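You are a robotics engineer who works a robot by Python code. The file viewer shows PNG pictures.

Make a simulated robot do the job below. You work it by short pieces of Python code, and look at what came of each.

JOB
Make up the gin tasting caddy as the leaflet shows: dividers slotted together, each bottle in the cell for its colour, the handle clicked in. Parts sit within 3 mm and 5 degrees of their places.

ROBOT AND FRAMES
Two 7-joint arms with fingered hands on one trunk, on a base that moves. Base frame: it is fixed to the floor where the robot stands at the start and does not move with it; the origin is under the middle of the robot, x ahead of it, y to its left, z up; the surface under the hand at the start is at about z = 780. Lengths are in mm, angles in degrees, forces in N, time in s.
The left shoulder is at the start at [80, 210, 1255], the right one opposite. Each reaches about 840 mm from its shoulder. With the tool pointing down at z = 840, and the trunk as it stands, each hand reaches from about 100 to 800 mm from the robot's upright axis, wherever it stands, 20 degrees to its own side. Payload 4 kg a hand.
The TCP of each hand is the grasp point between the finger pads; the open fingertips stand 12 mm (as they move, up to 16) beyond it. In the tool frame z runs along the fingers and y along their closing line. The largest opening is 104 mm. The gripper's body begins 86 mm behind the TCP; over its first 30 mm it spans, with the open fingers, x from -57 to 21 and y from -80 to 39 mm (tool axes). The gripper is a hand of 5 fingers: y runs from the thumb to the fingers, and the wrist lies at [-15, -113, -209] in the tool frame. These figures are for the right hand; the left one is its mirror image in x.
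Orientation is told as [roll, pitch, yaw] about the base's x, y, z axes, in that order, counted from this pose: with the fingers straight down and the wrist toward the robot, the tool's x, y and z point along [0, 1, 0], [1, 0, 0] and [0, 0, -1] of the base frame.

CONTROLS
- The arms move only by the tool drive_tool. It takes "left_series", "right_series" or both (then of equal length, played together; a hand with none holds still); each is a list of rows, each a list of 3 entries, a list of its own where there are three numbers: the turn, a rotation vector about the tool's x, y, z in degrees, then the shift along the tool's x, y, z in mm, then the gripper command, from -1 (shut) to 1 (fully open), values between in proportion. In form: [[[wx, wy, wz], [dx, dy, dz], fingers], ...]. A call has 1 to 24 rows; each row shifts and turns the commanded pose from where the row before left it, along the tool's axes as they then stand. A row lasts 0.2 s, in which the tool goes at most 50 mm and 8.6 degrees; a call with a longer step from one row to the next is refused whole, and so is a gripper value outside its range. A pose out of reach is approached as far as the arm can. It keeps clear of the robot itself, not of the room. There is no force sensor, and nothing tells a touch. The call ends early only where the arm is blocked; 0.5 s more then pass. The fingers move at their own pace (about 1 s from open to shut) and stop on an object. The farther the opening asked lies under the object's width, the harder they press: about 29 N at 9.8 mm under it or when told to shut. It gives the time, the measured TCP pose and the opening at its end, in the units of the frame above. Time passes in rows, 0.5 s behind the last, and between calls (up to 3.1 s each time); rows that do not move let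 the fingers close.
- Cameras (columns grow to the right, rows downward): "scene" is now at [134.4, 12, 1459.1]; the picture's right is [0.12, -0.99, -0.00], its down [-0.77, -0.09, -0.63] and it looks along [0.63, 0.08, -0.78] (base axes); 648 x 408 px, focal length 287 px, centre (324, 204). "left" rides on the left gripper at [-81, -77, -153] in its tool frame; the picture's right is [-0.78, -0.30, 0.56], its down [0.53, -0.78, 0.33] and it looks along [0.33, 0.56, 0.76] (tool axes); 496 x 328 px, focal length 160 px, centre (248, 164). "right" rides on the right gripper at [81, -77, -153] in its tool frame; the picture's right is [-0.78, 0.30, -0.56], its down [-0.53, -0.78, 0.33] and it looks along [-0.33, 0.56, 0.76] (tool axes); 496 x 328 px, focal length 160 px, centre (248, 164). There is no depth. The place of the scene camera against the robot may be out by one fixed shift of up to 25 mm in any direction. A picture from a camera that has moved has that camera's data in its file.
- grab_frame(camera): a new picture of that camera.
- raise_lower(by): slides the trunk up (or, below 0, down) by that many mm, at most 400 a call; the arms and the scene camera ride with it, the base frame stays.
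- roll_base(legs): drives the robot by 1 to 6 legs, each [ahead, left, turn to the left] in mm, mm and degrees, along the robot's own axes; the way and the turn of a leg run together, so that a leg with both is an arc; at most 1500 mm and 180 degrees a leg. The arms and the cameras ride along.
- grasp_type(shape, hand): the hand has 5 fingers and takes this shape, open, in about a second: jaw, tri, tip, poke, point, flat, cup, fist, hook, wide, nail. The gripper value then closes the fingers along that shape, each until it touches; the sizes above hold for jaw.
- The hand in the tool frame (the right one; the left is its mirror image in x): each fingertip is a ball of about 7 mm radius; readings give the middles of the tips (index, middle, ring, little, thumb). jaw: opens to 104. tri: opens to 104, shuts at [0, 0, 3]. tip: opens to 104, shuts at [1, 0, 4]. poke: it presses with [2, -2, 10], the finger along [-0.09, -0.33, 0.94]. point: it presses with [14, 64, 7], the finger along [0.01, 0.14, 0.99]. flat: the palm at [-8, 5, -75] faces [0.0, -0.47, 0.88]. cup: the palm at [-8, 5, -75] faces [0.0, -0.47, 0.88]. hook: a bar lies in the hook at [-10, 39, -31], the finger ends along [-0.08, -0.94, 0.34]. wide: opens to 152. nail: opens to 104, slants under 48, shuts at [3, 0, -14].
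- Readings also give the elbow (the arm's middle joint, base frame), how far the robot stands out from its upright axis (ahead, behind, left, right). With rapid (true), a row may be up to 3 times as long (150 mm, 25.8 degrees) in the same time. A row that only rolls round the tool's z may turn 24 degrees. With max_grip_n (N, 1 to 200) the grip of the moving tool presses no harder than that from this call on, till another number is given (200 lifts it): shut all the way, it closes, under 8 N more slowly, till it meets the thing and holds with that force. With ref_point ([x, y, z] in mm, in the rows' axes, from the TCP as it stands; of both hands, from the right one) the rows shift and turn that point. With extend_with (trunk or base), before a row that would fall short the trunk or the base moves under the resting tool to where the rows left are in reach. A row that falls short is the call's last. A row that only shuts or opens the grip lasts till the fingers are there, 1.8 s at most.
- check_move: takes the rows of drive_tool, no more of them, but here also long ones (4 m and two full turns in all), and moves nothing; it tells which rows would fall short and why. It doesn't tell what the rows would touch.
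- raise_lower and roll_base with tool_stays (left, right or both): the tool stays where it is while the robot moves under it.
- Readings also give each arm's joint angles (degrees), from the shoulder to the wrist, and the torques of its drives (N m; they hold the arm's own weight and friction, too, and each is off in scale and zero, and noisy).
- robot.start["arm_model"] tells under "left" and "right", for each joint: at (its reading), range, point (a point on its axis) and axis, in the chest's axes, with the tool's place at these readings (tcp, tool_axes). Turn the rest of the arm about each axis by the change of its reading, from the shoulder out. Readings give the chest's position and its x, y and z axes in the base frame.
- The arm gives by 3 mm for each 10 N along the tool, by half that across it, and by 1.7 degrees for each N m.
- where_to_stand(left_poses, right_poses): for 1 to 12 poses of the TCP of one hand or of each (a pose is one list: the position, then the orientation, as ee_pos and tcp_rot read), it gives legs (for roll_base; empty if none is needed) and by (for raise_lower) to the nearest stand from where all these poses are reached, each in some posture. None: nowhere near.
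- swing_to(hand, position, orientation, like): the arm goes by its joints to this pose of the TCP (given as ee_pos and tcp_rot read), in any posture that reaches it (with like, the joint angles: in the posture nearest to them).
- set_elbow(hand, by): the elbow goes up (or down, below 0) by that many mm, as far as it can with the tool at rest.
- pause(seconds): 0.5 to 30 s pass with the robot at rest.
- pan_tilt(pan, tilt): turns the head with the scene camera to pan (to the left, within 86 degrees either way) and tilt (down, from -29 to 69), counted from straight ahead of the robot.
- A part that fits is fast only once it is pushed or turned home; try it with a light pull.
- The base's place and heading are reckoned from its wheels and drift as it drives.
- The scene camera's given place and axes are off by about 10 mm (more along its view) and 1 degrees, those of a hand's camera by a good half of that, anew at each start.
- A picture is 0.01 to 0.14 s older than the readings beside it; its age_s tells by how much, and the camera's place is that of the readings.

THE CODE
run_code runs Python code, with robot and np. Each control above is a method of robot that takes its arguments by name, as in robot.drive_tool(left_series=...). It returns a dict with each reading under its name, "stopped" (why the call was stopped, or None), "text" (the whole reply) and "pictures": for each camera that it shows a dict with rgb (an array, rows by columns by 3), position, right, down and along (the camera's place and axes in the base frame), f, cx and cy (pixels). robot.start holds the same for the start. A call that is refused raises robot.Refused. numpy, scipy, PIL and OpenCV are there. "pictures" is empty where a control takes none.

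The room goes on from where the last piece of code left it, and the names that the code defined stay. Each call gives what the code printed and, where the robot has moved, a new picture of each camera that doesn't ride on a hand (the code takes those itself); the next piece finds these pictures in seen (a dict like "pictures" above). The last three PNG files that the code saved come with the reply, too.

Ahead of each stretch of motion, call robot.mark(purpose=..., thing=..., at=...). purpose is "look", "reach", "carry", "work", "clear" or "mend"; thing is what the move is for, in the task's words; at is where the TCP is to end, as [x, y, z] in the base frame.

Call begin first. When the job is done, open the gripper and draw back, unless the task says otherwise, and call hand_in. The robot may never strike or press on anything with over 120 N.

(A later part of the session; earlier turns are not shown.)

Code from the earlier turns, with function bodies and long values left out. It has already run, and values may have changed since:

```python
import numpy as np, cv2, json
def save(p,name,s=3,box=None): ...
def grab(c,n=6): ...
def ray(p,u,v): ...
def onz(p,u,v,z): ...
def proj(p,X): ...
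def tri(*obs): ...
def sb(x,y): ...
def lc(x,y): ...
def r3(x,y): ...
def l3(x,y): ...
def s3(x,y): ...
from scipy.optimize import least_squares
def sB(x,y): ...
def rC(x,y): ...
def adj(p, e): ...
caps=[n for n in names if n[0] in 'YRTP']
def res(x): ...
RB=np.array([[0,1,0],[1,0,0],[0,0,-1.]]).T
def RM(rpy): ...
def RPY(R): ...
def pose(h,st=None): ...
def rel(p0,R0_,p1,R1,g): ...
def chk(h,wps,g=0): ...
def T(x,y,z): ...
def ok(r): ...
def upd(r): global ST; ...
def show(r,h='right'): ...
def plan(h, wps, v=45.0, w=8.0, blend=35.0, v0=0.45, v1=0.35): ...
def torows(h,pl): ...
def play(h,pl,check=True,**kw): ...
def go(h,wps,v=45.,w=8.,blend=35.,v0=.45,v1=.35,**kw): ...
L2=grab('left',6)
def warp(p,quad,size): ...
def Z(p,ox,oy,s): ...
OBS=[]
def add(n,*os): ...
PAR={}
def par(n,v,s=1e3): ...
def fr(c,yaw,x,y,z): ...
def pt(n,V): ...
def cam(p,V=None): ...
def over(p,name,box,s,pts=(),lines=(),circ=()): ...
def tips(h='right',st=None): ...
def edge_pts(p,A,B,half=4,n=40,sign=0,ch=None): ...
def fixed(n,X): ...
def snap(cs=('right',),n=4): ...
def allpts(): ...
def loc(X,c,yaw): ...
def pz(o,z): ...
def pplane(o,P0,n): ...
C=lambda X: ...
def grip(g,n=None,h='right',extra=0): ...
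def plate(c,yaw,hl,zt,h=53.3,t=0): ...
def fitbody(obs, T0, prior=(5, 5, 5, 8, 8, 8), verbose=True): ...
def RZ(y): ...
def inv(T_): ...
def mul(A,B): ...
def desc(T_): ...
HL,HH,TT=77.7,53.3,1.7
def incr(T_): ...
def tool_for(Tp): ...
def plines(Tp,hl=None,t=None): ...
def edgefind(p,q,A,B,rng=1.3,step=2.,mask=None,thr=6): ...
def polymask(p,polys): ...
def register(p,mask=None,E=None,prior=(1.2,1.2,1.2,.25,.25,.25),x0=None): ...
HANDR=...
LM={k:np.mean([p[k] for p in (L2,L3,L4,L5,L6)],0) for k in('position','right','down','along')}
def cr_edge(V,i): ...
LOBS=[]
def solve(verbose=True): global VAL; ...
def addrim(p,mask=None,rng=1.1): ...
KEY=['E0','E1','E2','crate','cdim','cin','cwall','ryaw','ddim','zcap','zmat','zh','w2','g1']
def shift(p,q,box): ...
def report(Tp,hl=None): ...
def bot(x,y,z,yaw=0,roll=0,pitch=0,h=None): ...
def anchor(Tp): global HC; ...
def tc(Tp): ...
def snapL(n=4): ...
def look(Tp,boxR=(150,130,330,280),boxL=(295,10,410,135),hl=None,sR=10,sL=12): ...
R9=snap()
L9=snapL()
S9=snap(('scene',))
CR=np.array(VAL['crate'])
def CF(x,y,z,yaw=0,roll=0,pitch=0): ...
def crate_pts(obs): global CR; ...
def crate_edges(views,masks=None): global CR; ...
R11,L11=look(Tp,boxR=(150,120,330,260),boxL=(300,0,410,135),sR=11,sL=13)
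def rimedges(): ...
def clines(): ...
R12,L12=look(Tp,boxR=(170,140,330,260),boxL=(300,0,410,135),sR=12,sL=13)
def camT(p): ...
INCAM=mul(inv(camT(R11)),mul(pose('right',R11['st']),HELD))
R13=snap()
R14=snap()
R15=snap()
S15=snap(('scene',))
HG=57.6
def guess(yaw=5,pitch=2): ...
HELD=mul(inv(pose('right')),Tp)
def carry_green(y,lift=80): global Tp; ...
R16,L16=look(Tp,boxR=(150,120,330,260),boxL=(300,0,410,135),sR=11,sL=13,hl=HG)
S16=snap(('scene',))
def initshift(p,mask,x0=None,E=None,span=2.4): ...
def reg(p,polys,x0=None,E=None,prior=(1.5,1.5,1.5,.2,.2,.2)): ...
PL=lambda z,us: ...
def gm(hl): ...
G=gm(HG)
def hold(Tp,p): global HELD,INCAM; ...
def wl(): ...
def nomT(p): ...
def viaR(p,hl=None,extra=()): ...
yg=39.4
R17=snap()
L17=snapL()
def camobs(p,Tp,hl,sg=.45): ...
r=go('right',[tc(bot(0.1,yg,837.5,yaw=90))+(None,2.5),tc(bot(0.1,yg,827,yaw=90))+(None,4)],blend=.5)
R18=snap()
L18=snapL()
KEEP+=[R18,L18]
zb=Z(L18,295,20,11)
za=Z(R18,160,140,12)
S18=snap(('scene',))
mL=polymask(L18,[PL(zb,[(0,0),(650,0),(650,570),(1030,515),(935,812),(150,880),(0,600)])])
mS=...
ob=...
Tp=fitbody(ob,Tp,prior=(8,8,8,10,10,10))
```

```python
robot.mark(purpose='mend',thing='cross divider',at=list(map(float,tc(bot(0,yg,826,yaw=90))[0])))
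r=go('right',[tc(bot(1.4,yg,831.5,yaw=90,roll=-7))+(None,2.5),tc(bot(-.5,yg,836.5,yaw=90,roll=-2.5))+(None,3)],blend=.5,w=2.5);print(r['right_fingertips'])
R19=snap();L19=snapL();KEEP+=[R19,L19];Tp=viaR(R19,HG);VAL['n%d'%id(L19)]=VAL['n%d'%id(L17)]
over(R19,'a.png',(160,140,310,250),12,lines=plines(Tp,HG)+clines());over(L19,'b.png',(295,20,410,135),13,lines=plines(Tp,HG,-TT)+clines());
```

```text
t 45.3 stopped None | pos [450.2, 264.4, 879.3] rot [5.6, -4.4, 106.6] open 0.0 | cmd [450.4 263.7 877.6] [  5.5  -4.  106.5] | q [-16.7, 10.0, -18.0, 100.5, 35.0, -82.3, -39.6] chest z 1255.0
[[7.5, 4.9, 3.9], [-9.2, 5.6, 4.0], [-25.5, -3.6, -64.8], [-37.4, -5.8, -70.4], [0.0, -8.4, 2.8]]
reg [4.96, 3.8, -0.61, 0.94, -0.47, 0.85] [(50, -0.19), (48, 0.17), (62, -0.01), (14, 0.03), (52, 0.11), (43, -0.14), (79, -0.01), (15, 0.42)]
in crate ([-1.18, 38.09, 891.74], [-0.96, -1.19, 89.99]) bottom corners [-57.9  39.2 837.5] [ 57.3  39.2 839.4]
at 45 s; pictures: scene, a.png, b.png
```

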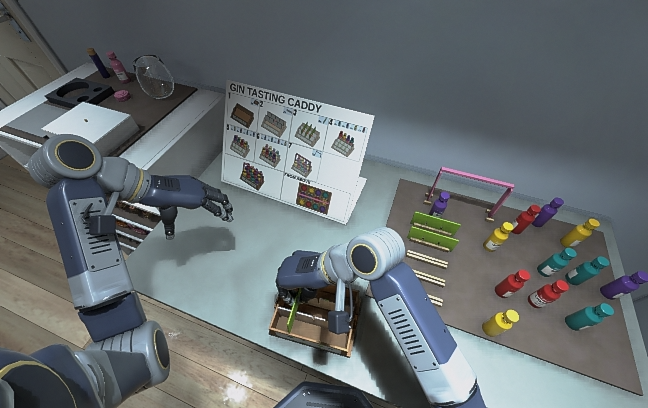

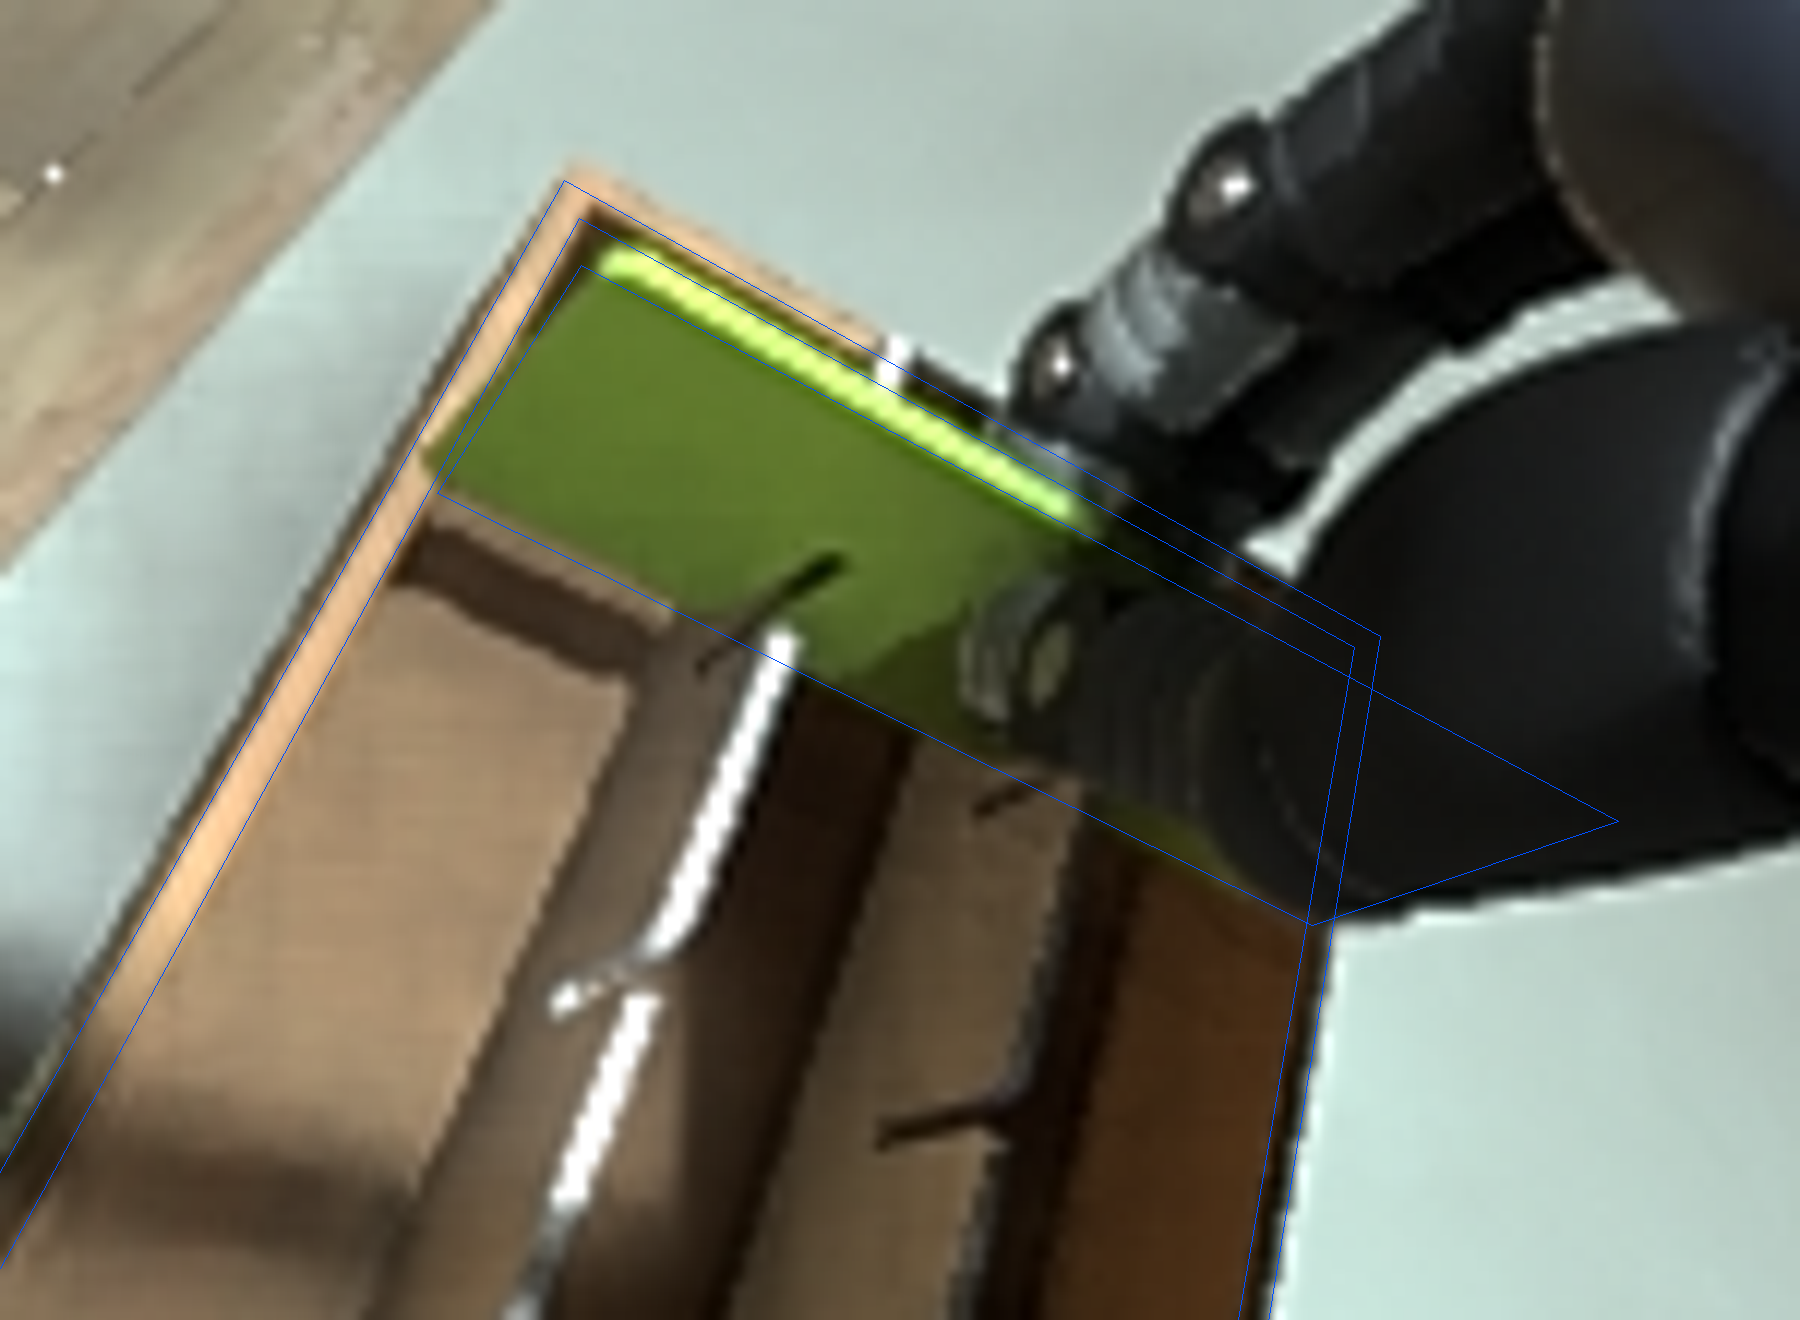

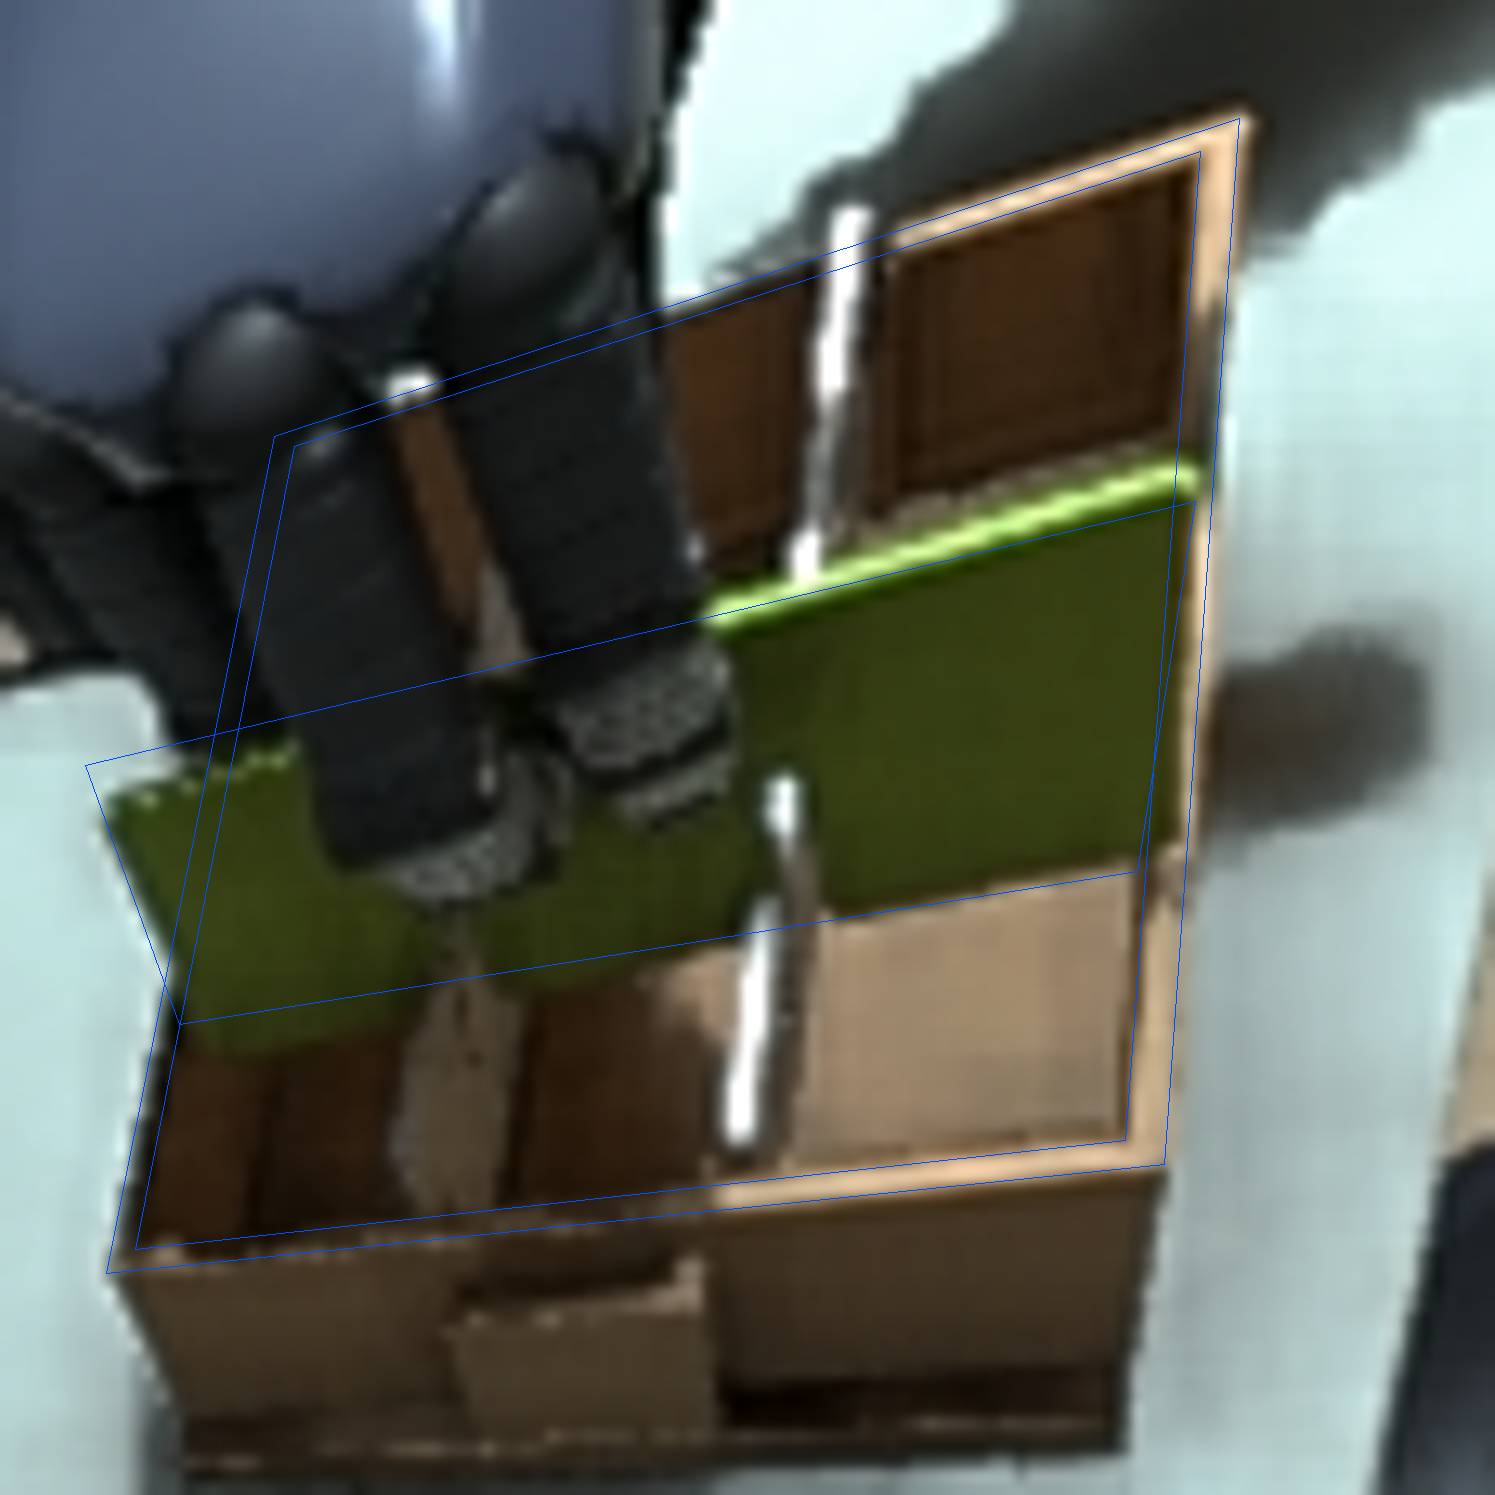

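```python
CRnow=CR.copy();CRB=np.array([464.42,226.6,18.2]);par('crateB',CRB);VAL['crateB']=CRB
def cr_edge2(V,i,key):
    a,b=V['cin'] if i<4 else V['cin']+V['cwall'];s_=[(1,1),(1,-1),(-1,-1),(-1,1)]
    return [fr(V[key],V[key][2],a*s_[j%4][0],b*s_[j%4][1],V['cdim'][2]) for j in(i,i+1)]
def addrim2(p,key,polys,rng=1.):
    q=cam(p);m=polymask(p,polys)
    for i in range(8):
        U=edgefind(p,q,*cr_edge2(VAL,i,key),rng,step=3,mask=m)
        if len(U)>4: LOBS.append((p,(lambda i:lambda V:cr_edge2(V,i,key))(i),U,.8))
    par('n%d'%id(p),np.zeros(6));PAR['n%d'%id(p)][0]=np.array(VAL.get('n%d'%id(p),np.zeros(6)))
PW=[(205,160),(188,185),(285,225),(315,215)]
for p in (R11,R12,R13,R14,R16,R17): addrim2(p,'crateB',[HANDR,PW])
for p in (L9,S9,S15): addrim2(p,'crateB',[])
for p in (R15,R16):
    t_=tips('right',p['st'])
z=Z(R15,170,130,11);t_=tips('right',R15['st'])
for i,u in {0:(850,468),1:(962,548)}.items(): fixed('t15_%d'%i,t_[i]);OBS.append(('t15_%d'%i,)+z(*u)+(.7,))
add('g1L',z(478,312));add('g1bL',z(297,478))
z=Z(R9,170,130,11);t_=tips('right',R9['st'])
for i,u in {0:(842,465),1:(960,545)}.items(): fixed('t9_%d'%i,t_[i]);OBS.append(('t9_%d'%i,)+z(*u)+(.7,))
add('w2L',z(452,328));add('w2R',z(1538,1028));add('w2bL',z(275,495));add('g2L',z(797,88));add('g1L',z(402,937))
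solve(KEY+['crateB']+caps+['g2','g3','hL','hR'])
for p in (R11,R12,R13,R14,R16,R17,L9,S9,L2): print(np.round(VAL['n%d'%id(p)],2).tolist())
```

```text
it 3 rms 0.85 worst [('R1', 1, 3.5), ('g1R', 2, 2.8), ('R2', 2, 2.7), ('cFL', 1, 2.7), ('Y2', 1, 2.7), ('g3R', 2, 2.6)]
E0 [1.54, 3.42, 2.29, -1.56, 0.47, 0.71] +- [1.26, 1.23, 0.76, 0.11, 0.12, 0.09]
E1 [3.98, -2.58, -1.44, -0.07, 0.22, -0.22] +- [0.7, 0.61, 0.75, 0.11, 0.12, 0.1]
E2 [-2.79, 5.36, -1.37, -0.11, 0.19, -0.69] +- [0.42, 0.36, 0.52, 0.08, 0.09, 0.08]
crate [459.68, 226.85, 13.01] +- [0.37, 0.35, 0.08]
cdim [82.0, 62.0, 836.51] +- [1000.0, 1000.0, 0.65]
ryaw [11.31] +- [0.11]
ddim [77.75, 57.62, 842.41] +- [0.17, 0.15, 0.69]
zcap [886.79] +- [0.72]
zmat [790.3] +- [0.87]
zh [921.89] +- [0.83]
w2 [728.66, 65.5] +- [0.51, 0.33]
g1 [679.67, 55.87] +- [0.45, 0.33]
g2 [777.32, 75.19] +- [0.61, 0.36]
g3 [826.34, 85.32] +- [0.7, 0.4]
Y1 [643.93, -110.49] +- [0.65, 0.59]
R1 [746.32, -114.47] +- [0.69, 0.58]
R2 [764.02, -183.98] +- [0.79, 0.71]
T1 [755.98, -263.65] +- [0.9, 0.81]
Y2 [855.98, -61.37] +- [0.96, 0.6]
T2 [856.79, -191.47] +- [0.95, 0.79]
T3 [870.41, -253.42] +- [0.98, 0.87]
P1 [875.28, -324.86] +- [1.04, 1.01]
R3 [947.16, -107.52] +- [1.31, 0.81]
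P2 [1002.43, -153.62] +- [1.47, 0.93]
Y3 [975.82, -232.21] +- [1.26, 0.98]
P3 [870.01, 94.36] +- [0.9, 0.48]
hL [918.27, 130.87] +- [1.1, 0.49]
hR [953.48, -38.72] +- [1.27, 0.64]
cin [58.72, 78.68] +- [0.09, 0.11]
cwall [3.92] +- [0.05]
crateB [463.4, 225.59, 18.29] +- [0.39, 0.33, 0.1]
[-0.01, 0.29, -0.09, -0.07, -0.01, -0.03]
[0.08, -0.07, -0.44, 0.0, 0.05, -0.02]
[-0.07, -0.08, 0.27, 0.02, -0.02, 0.05]
[0.02, 0.13, -0.06, -0.02, 0.01, 0.01]
[0.02, 0.23, 0.59, -0.0, 0.01, 0.04]
[0.2, 0.26, 0.09, -0.14, 0.1, -0.03]
[0.15, 0.05, -0.1, -0.05, 0.05, -0.02]
[0.01, 0.09, 0.05, -0.06, 0.0, -0.02]
[-0.2, 0.08, -0.08, 0.02, -0.04, -0.01]
at 45 s; pictures: none, as the robot has not moved
```

```python
ZR=float(VAL['cdim'][2]);CI=list(VAL['cin']);CO=list(VAL['cin']+VAL['cwall']);ZF=794.2;ZT=847.4
NL_=(VAL['n%d'%id(L9)]+VAL['n%d'%id(L2)])/2;NS_=VAL['n%d'%id(S9)]
def snapL(n=4):
    p=snap(('left',),n);p.update(LM);VAL['n%d'%id(p)]=NL_.copy();KEEP.append(p);return p
def snapS(n=4):
    p=snap(('scene',),n);VAL['n%d'%id(p)]=NS_.copy();KEEP.append(p);return p
def snapR(n=4):
    p=snap(('right',),n);VAL['n%d'%id(p)]=np.zeros(6);KEEP.append(p);return p
CR=CRnow+[-1,-1,.09];S19=snapS();VAL['n%d'%id(L19)]=NL_.copy();VAL['n%d'%id(R19)]=np.zeros(6)
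zb=Z(L19,295,20,13);za=Z(R19,160,140,12)
pL=[PL(zb,[(0,0),(680,0),(700,600),(1200,470),(1180,850),(210,1060),(0,750)])];pR=[HANDR,PL(za,[(620,245),(420,455),(1300,930),(1600,800)])]
crate_edges([L19,S19,R19],[polymask(L19,pL),mS,polymask(R19,pR)])
def reg(p,polys,x0=None,E=None,prior=(1.,1.,1.,.15,.15,.15),span=.9):
    m=polymask(p,polys);register(p,m,E=E,x0=initshift(p,m,x0,E,span),prior=prior)
reg(R19,pR);reg(L19,pL,NL_)
ob=[(za(612,253),(0,HG,0)),(za(420,457),(-TT,HG,-HH),.5),(za(835,563),(-TT,20,-27),.9),(za(1060,503),G['TOP']),(za(600,565),G['BN']),(za(900,722),G['BN']),(za(1200,875),G['BN']),
(zb(1198,472),(0,HG,0)),(zb(715,610),G['TOP']),(zb(1182,840),(TT,HG,-HH),.5),(zb(850,915),G['BF']),(zb(560,985),G['BF']),(zb(300,1047),G['BF']),(zb(215,1065),(TT,-HG,-HH),.7),(zb(102,805),(0,-HG,0))]
Tp=fitbody(ob,mul(pose('right'),HELD),prior=(8,8,8,10,10,10));report(Tp,HG);hold(Tp,R19)
over(R19,'a.png',(160,140,310,250),12,lines=plines(Tp,HG)+clines());over(L19,'b.png',(295,20,410,135),13,lines=plines(Tp,HG,-TT)+clines());
```

```text
crate [464.57, 226.7, 17.47] n 596 med px 0.2
reg [0.0, 0.0, 0.0, 0.0, 0.0, 0.0] [(48, -0.5), (46, 0.2), (67, -0.3), (1, -0.3), (53, -0.2), (43, -0.1), (75, -0.1), (6, -0.55)]
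reg [0.02, 0.24, -0.07, -0.01, 0.01, 0.08] [(14, 0.24), (19, 0.01), (28, 0.06), (8, 0.02), (19, -0.25), (22, 0.04), (36, -0.08)]
res [ 1.  -0.6 -0.8  1.7 -0.  -0.2 -0.9  0.4  0.6  0.2  0.1 -1.2  1.   0.2  0.9  1.  -0.1 -0.9  0.2 -0.5 -0.1  0.1] 
sd [0.32, 0.24, 0.28, 0.31, 0.43, 0.3]
in crate ([-0.92, 38.68, 889.86], [3.44, -1.43, 91.43]) bottom corners [-61.6  38.4 840.1] [ 53.3  41.5 833.2]
in tool ([-0.76, -0.44, 10.75], [-1.99, 3.18, 2.01])
at 45 s; pictures: a.png, b.png
```

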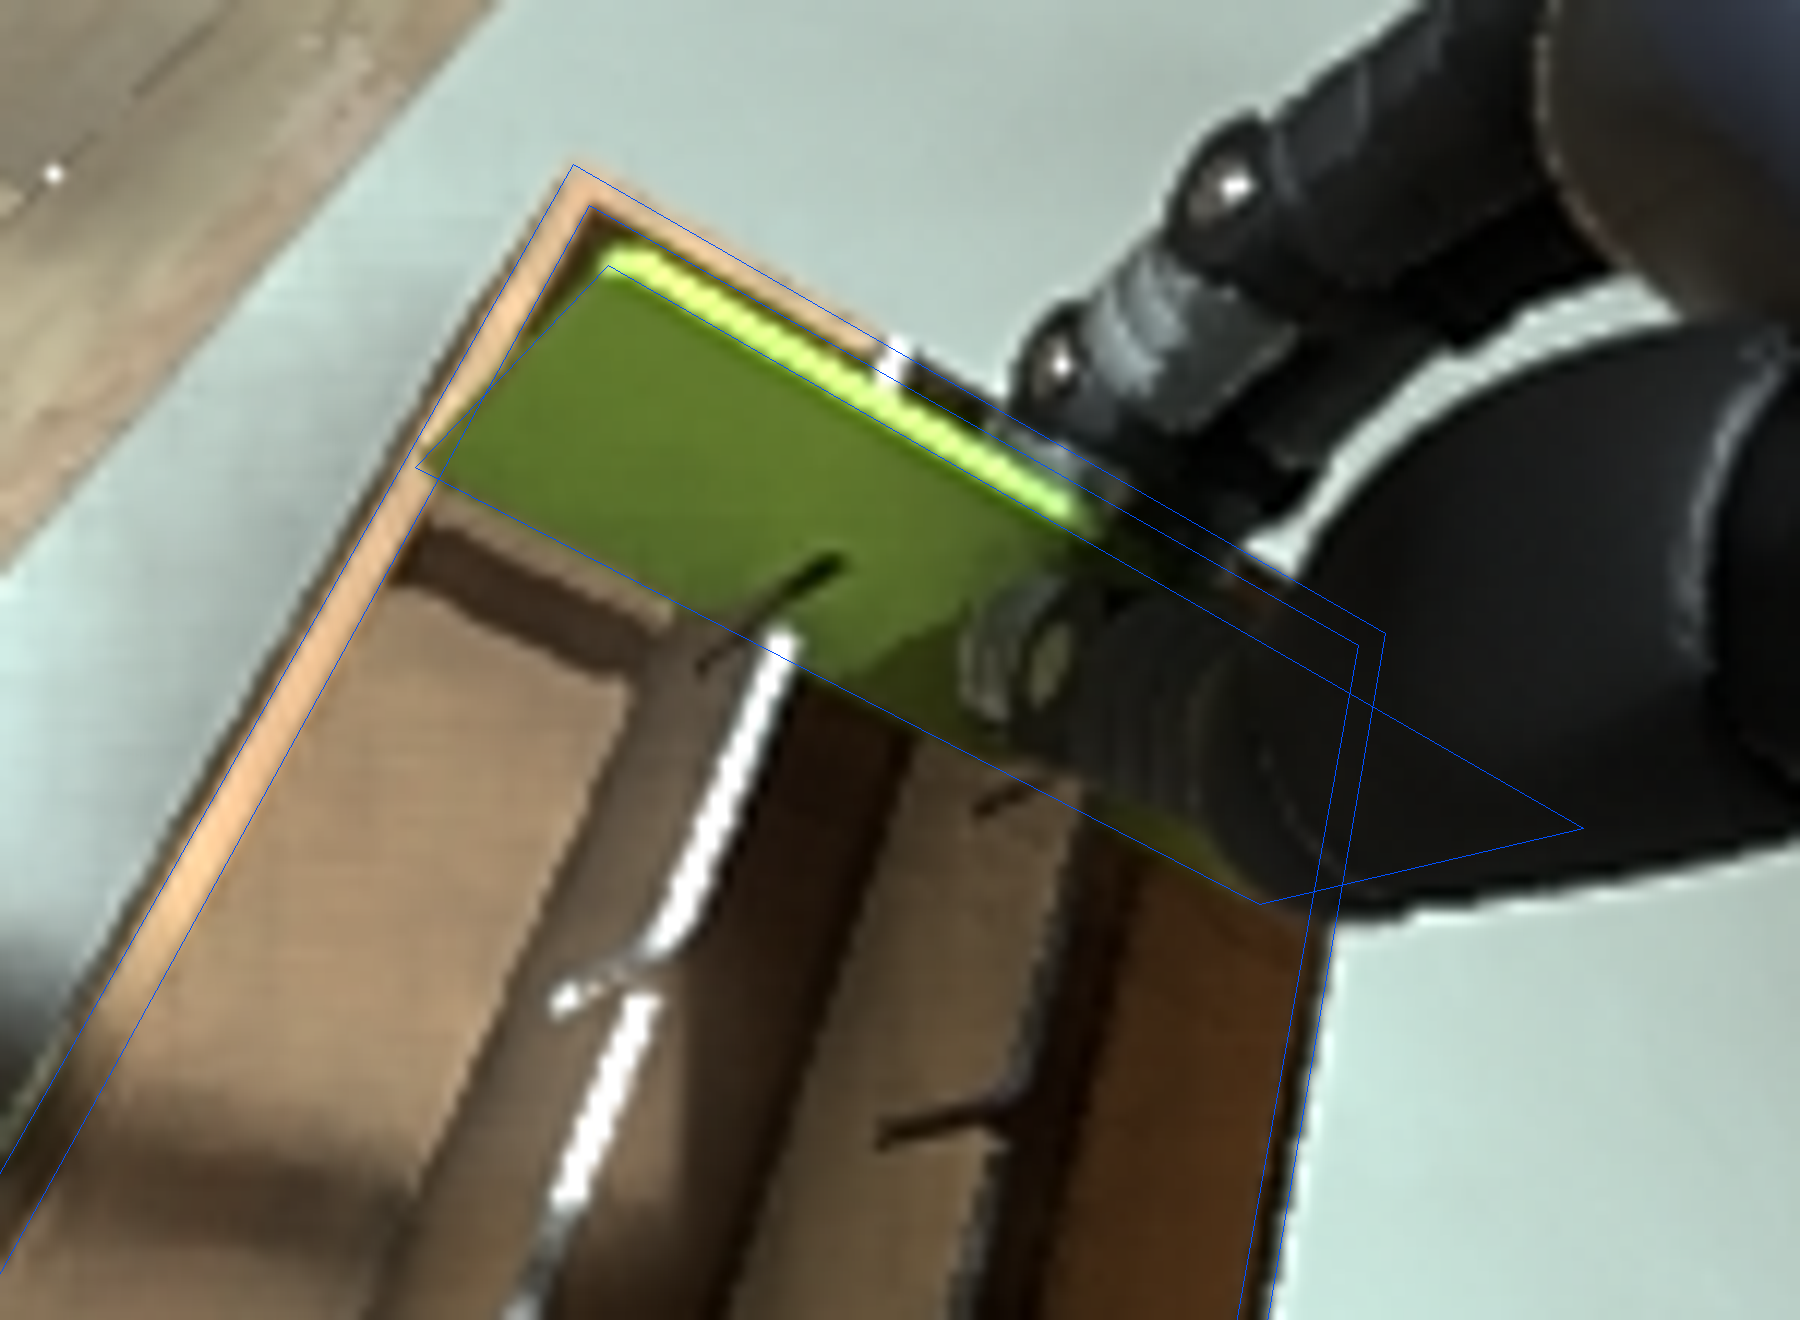

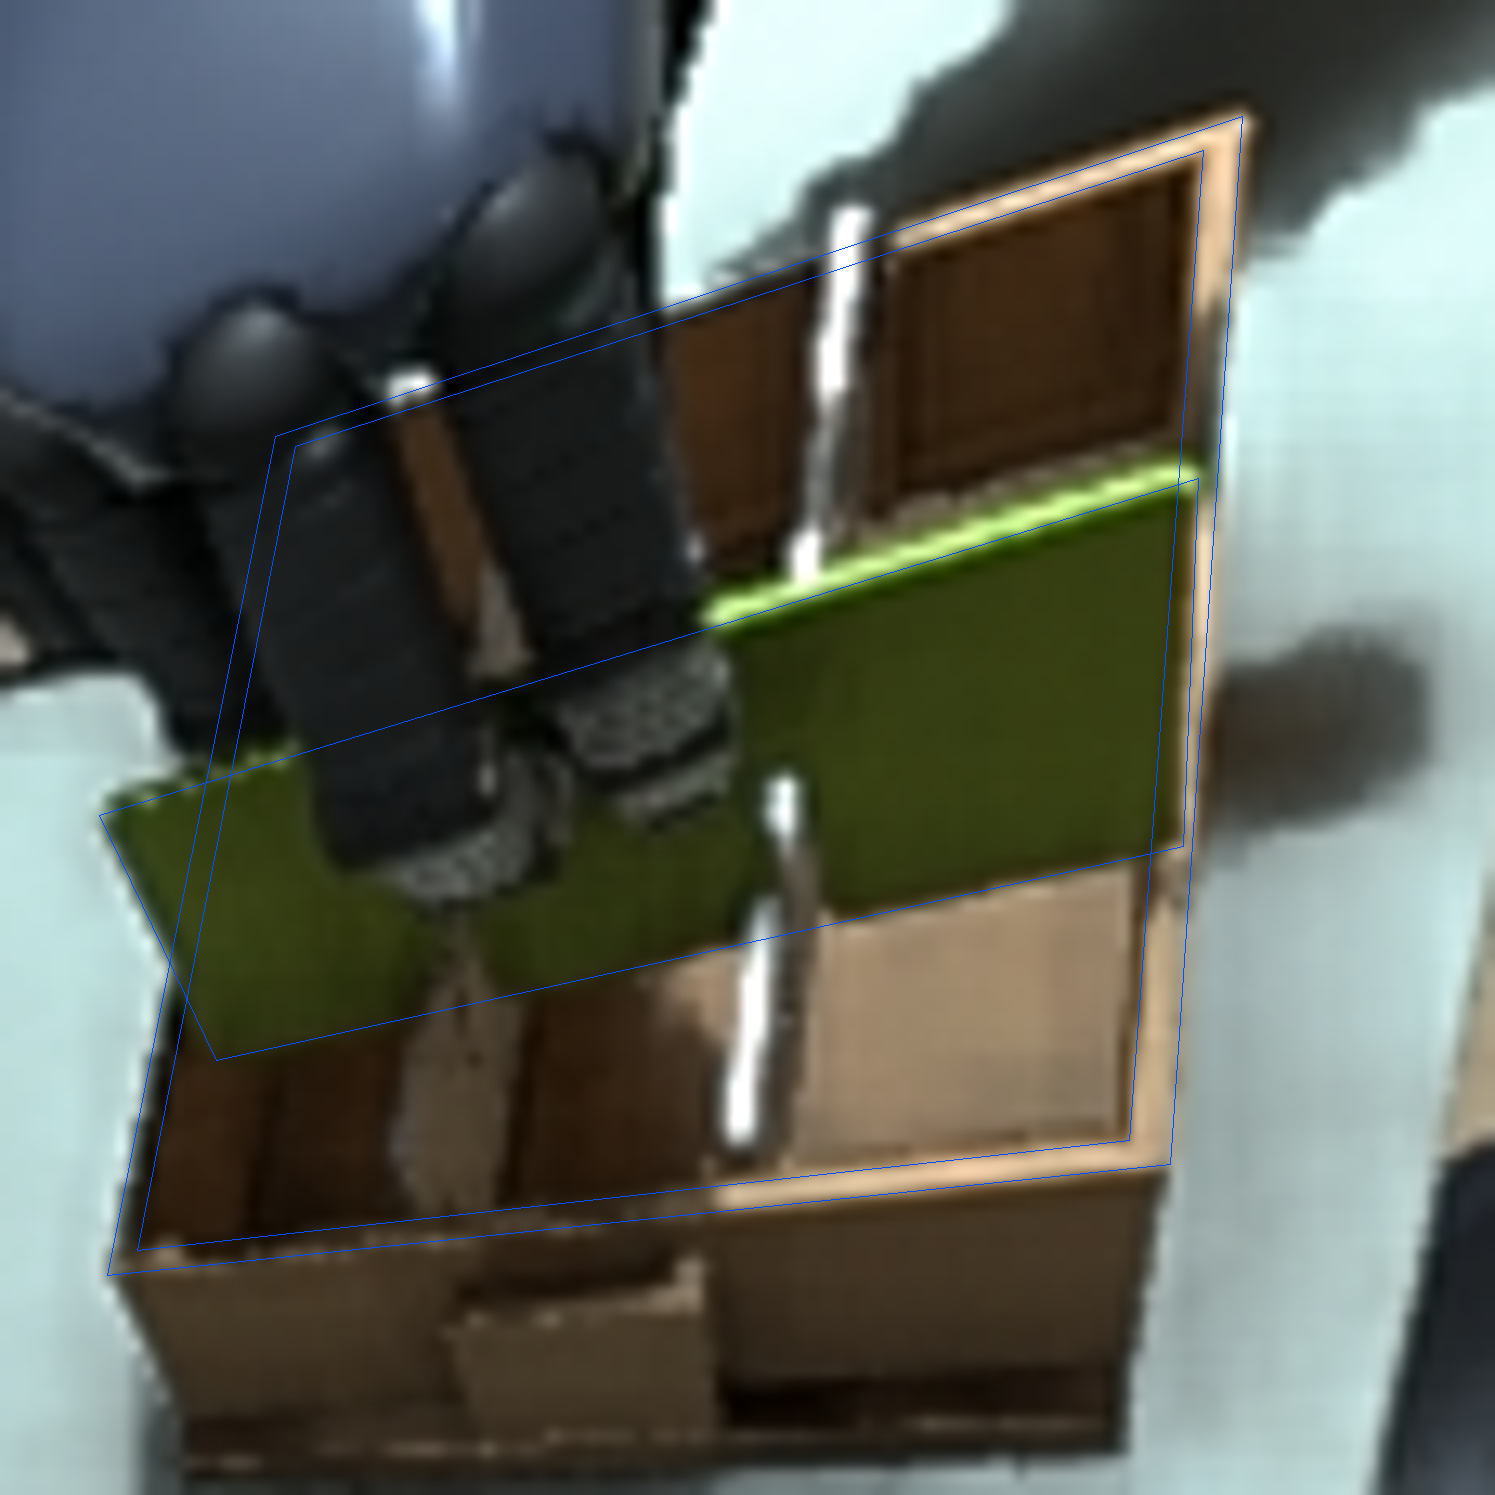

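```python
_ls=least_squares
def least_squares(f,x0,**k):
    x0=np.array(x0,float);s=_ls(lambda d:f(x0+d),np.zeros(len(x0)),**k);s.x=x0+s.x;return s
reg(R19,pR);Tp=fitbody(ob,Tp,prior=(8,8,8,10,10,10));report(Tp,HG);hold(Tp,R19)
r=go('right',[tc(bot(.7,39.5,836.5,yaw=90,roll=2.2))+(None,2.5)],w=2.5);print(r['right_fingertips'])
def see(hl=HG,boxR=(160,140,310,250),boxL=(295,20,410,135)):
    global Tp,Rv,Lv
    Rv=snapR();Lv=snapL();Tp=viaR(Rv,hl)
    over(Rv,'a.png',boxR,12,lines=plines(Tp,hl)+clines());over(Lv,'b.png',boxL,13,lines=plines(Tp,hl,-TT)+clines())
see()
```

```text
reg [-0.61, 0.51, 0.86, -0.06, 0.03, -0.06] [(31, -0.28), (48, 0.1), (67, -0.09), (1, 0.27), (53, 0.12), (43, -0.1), (77, 0.11), (20, -0.18)]
res [ 0.9 -0.7 -0.9  1.6  0.  -0.2 -0.9  0.4  0.7  0.2 -0.1 -1.2  1.   0.1  0.9  0.9 -0.1 -0.9  0.3 -0.5  0.1  0.1] 
sd [0.32, 0.24, 0.28, 0.31, 0.43, 0.29]
in crate ([-0.85, 38.14, 889.34], [3.42, -1.52, 91.48]) bottom corners [-61.5  37.9 839.6] [ 53.4  41.  832.7]
in tool ([-1.34, -0.56, 10.28], [-2.0, 3.09, 2.06])
t 46.3 stopped None | pos [454.2, 265.2, 879.5] rot [4.2, -2.6, 105.1] open 0.0 | cmd [453.8 265.9 877.9] [  4.2  -2.5 105.1] | q [-17.6, 10.8, -18.8, 100.8, 31.8, -82.2, -37.0] chest z 1255.0
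[[7.5, 4.9, 3.9], [-9.2, 5.6, 4.0], [-25.5, -3.6, -64.8], [-37.4, -5.8, -70.4], [-0.5, -7.9, 3.2]]
reg [0.52, 0.37, -0.71, -0.06, 0.22, -0.05] [(33, -0.18), (45, 0.09), (78, -0.1), (14, 0.02), (54, 0.12), (55, -0.01), (83, 0.09), (21, -0.18)]
in crate ([2.59, 39.8, 889.84], [1.93, 0.23, 89.98]) bottom corners [-56.8  39.6 838.5] [ 58.4  39.6 834.6]
at 46 s; pictures: scene, a.png, b.png
```

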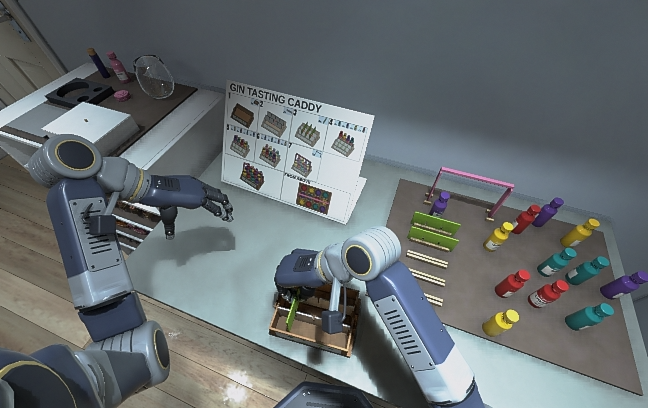

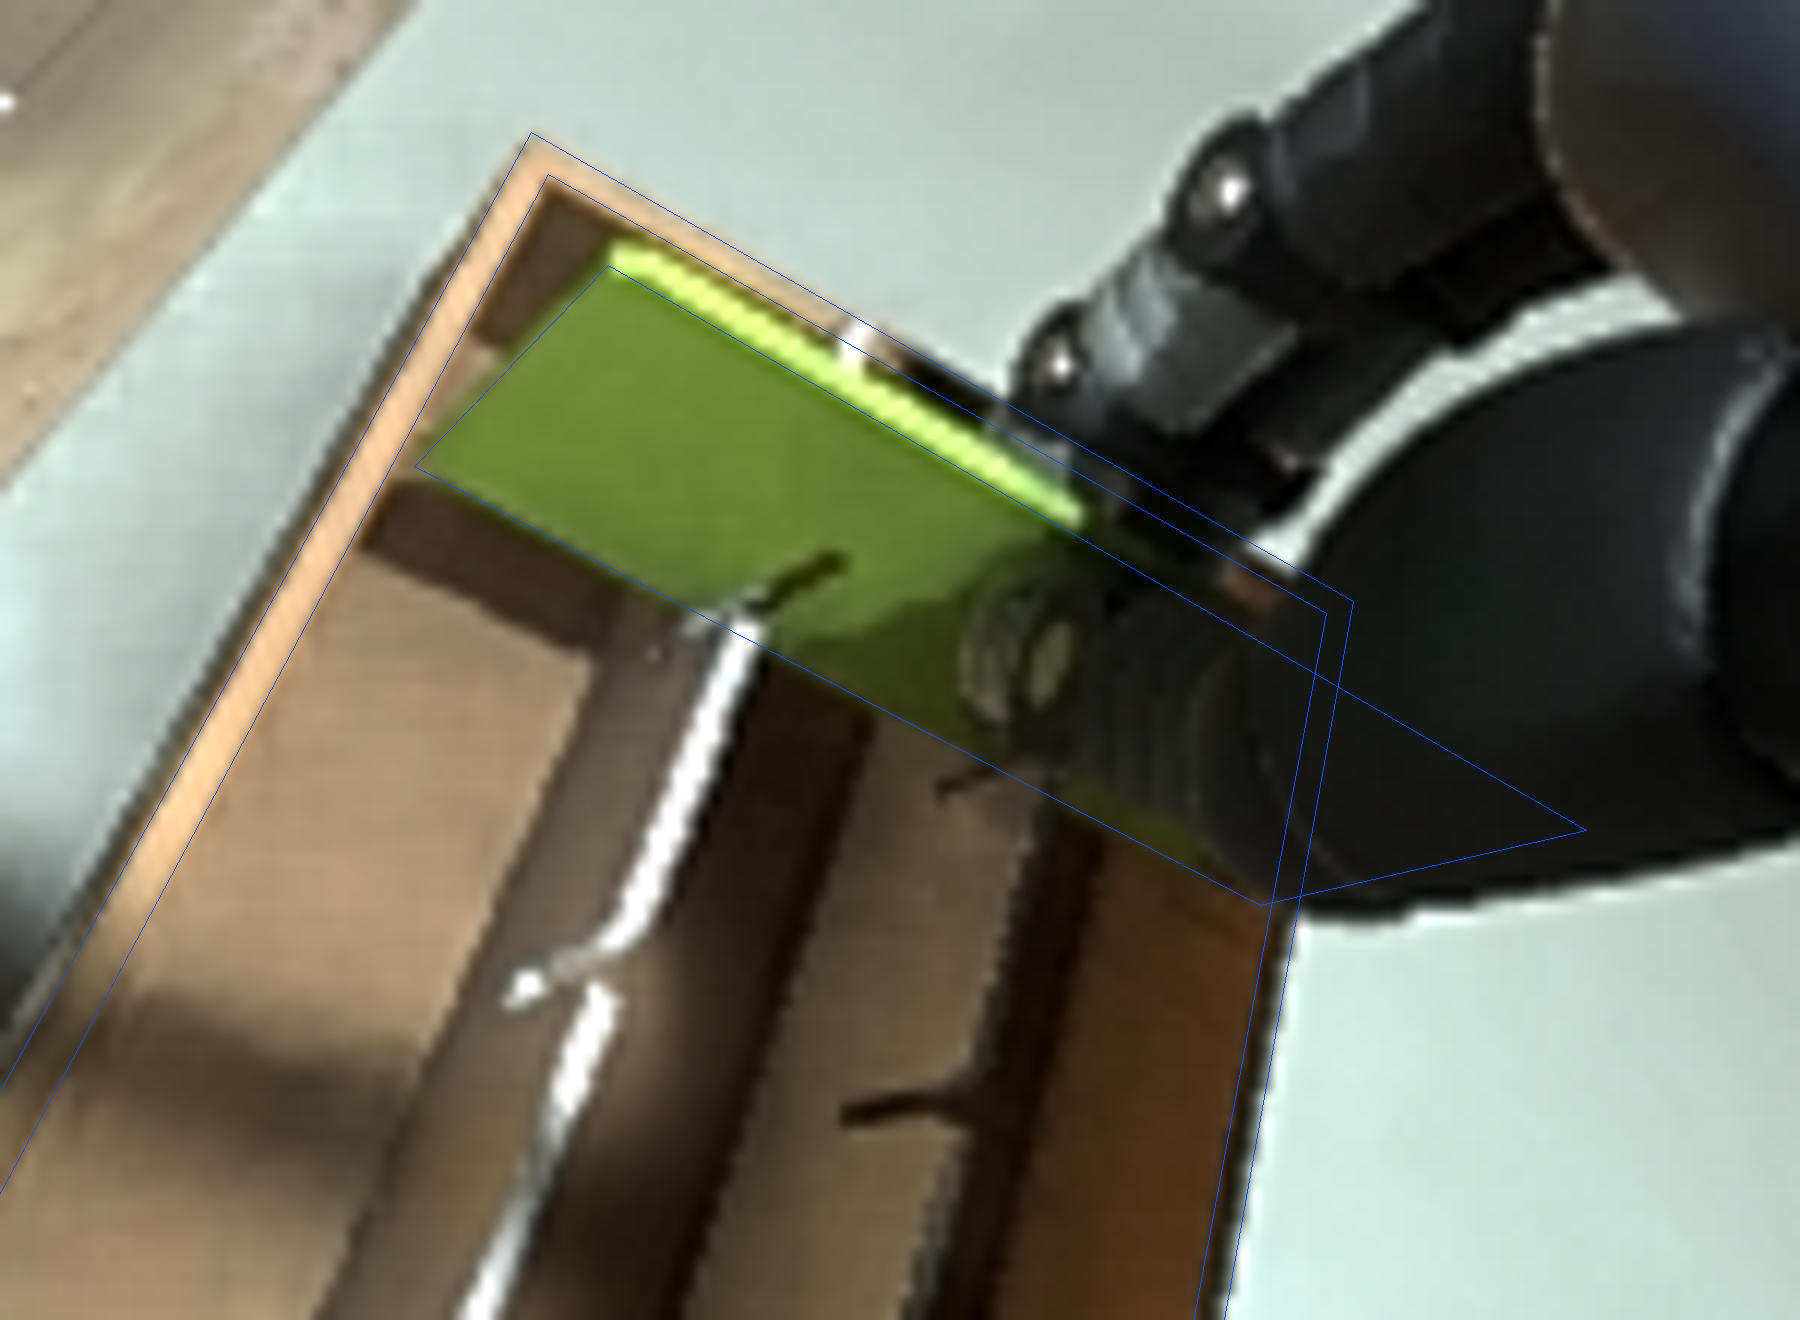

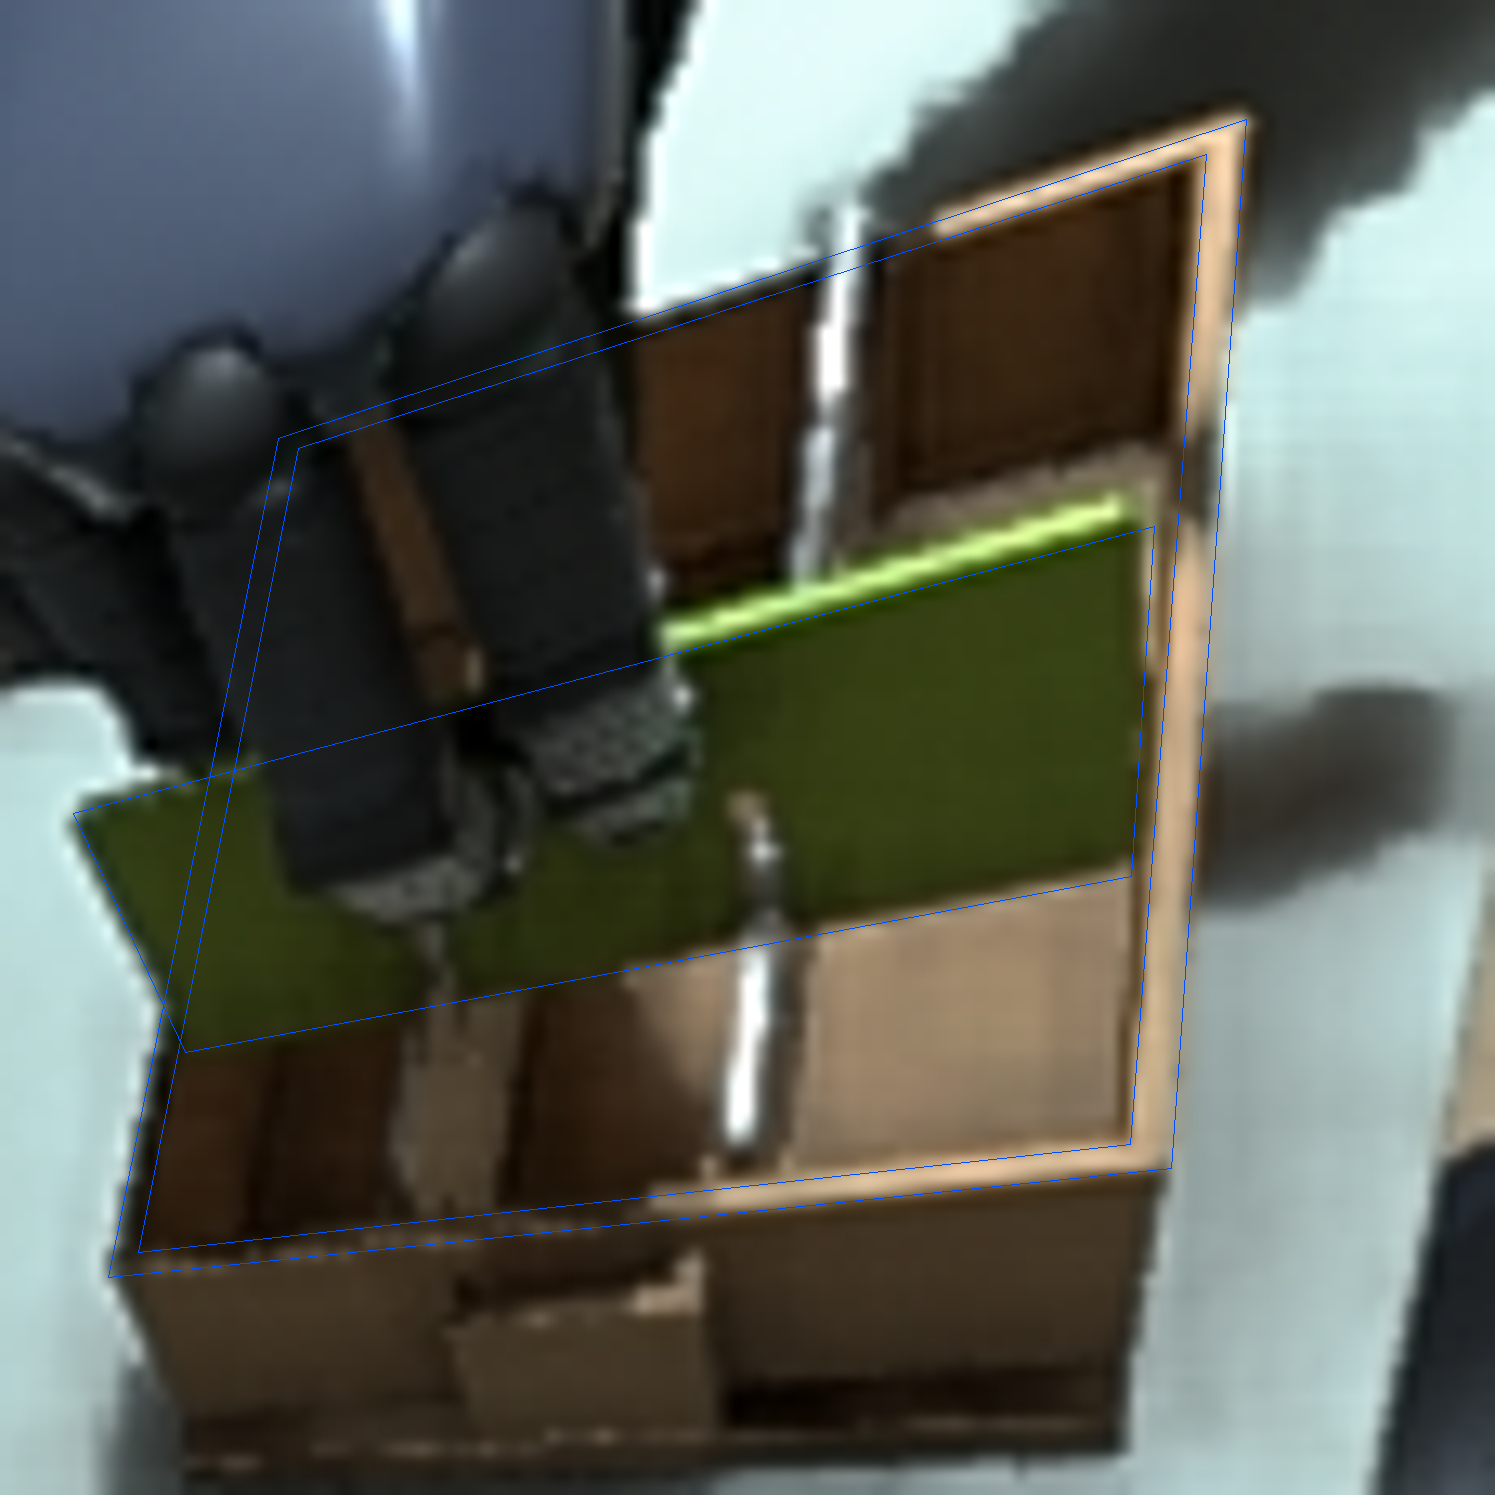

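```python
anchor(Tp)
robot.mark(purpose='work',thing='cross divider',at=list(map(float,tc(bot(0,39.5,ZF,yaw=90))[0])))
r=go('right',[tc(bot(.4,39.5,831,yaw=90,roll=.8))+(None,3),tc(bot(0.1,39.5,824,yaw=90))+(None,4),tc(bot(0.1,39.5,812,yaw=90))+(None,5)],w=2.5,blend=1);print(r['right_fingertips'])
see()
```

```text
t 48.1 stopped None | pos [451.6, 263.5, 856.0] rot [2.3, -3.1, 105.3] open 0.0 | cmd [451.9 265.  853.4] [  2.3  -2.8 105.2] | q [-17.5, 7.4, -19.1, 99.4, 30.3, -77.1, -40.4] chest z 1255.0
[[7.5, 4.9, 3.9], [-9.2, 5.6, 4.0], [-25.5, -3.6, -64.8], [-37.4, -5.8, -70.4], [-0.5, -7.9, 3.2]]
reg [0.25, 1.64, -0.71, 0.06, 0.01, 0.04] [(46, -0.19), (49, 0.09), (78, -0.11), (16, 0.32), (54, 0.11), (44, -0.01), (90, 0.09), (17, -0.18)]
in crate ([0.34, 38.38, 866.03], [0.18, -0.09, 89.98]) bottom corners [-57.4  38.5 812.9] [ 57.8  38.4 812.5]
at 48 s; pictures: scene, a.png, b.png
```

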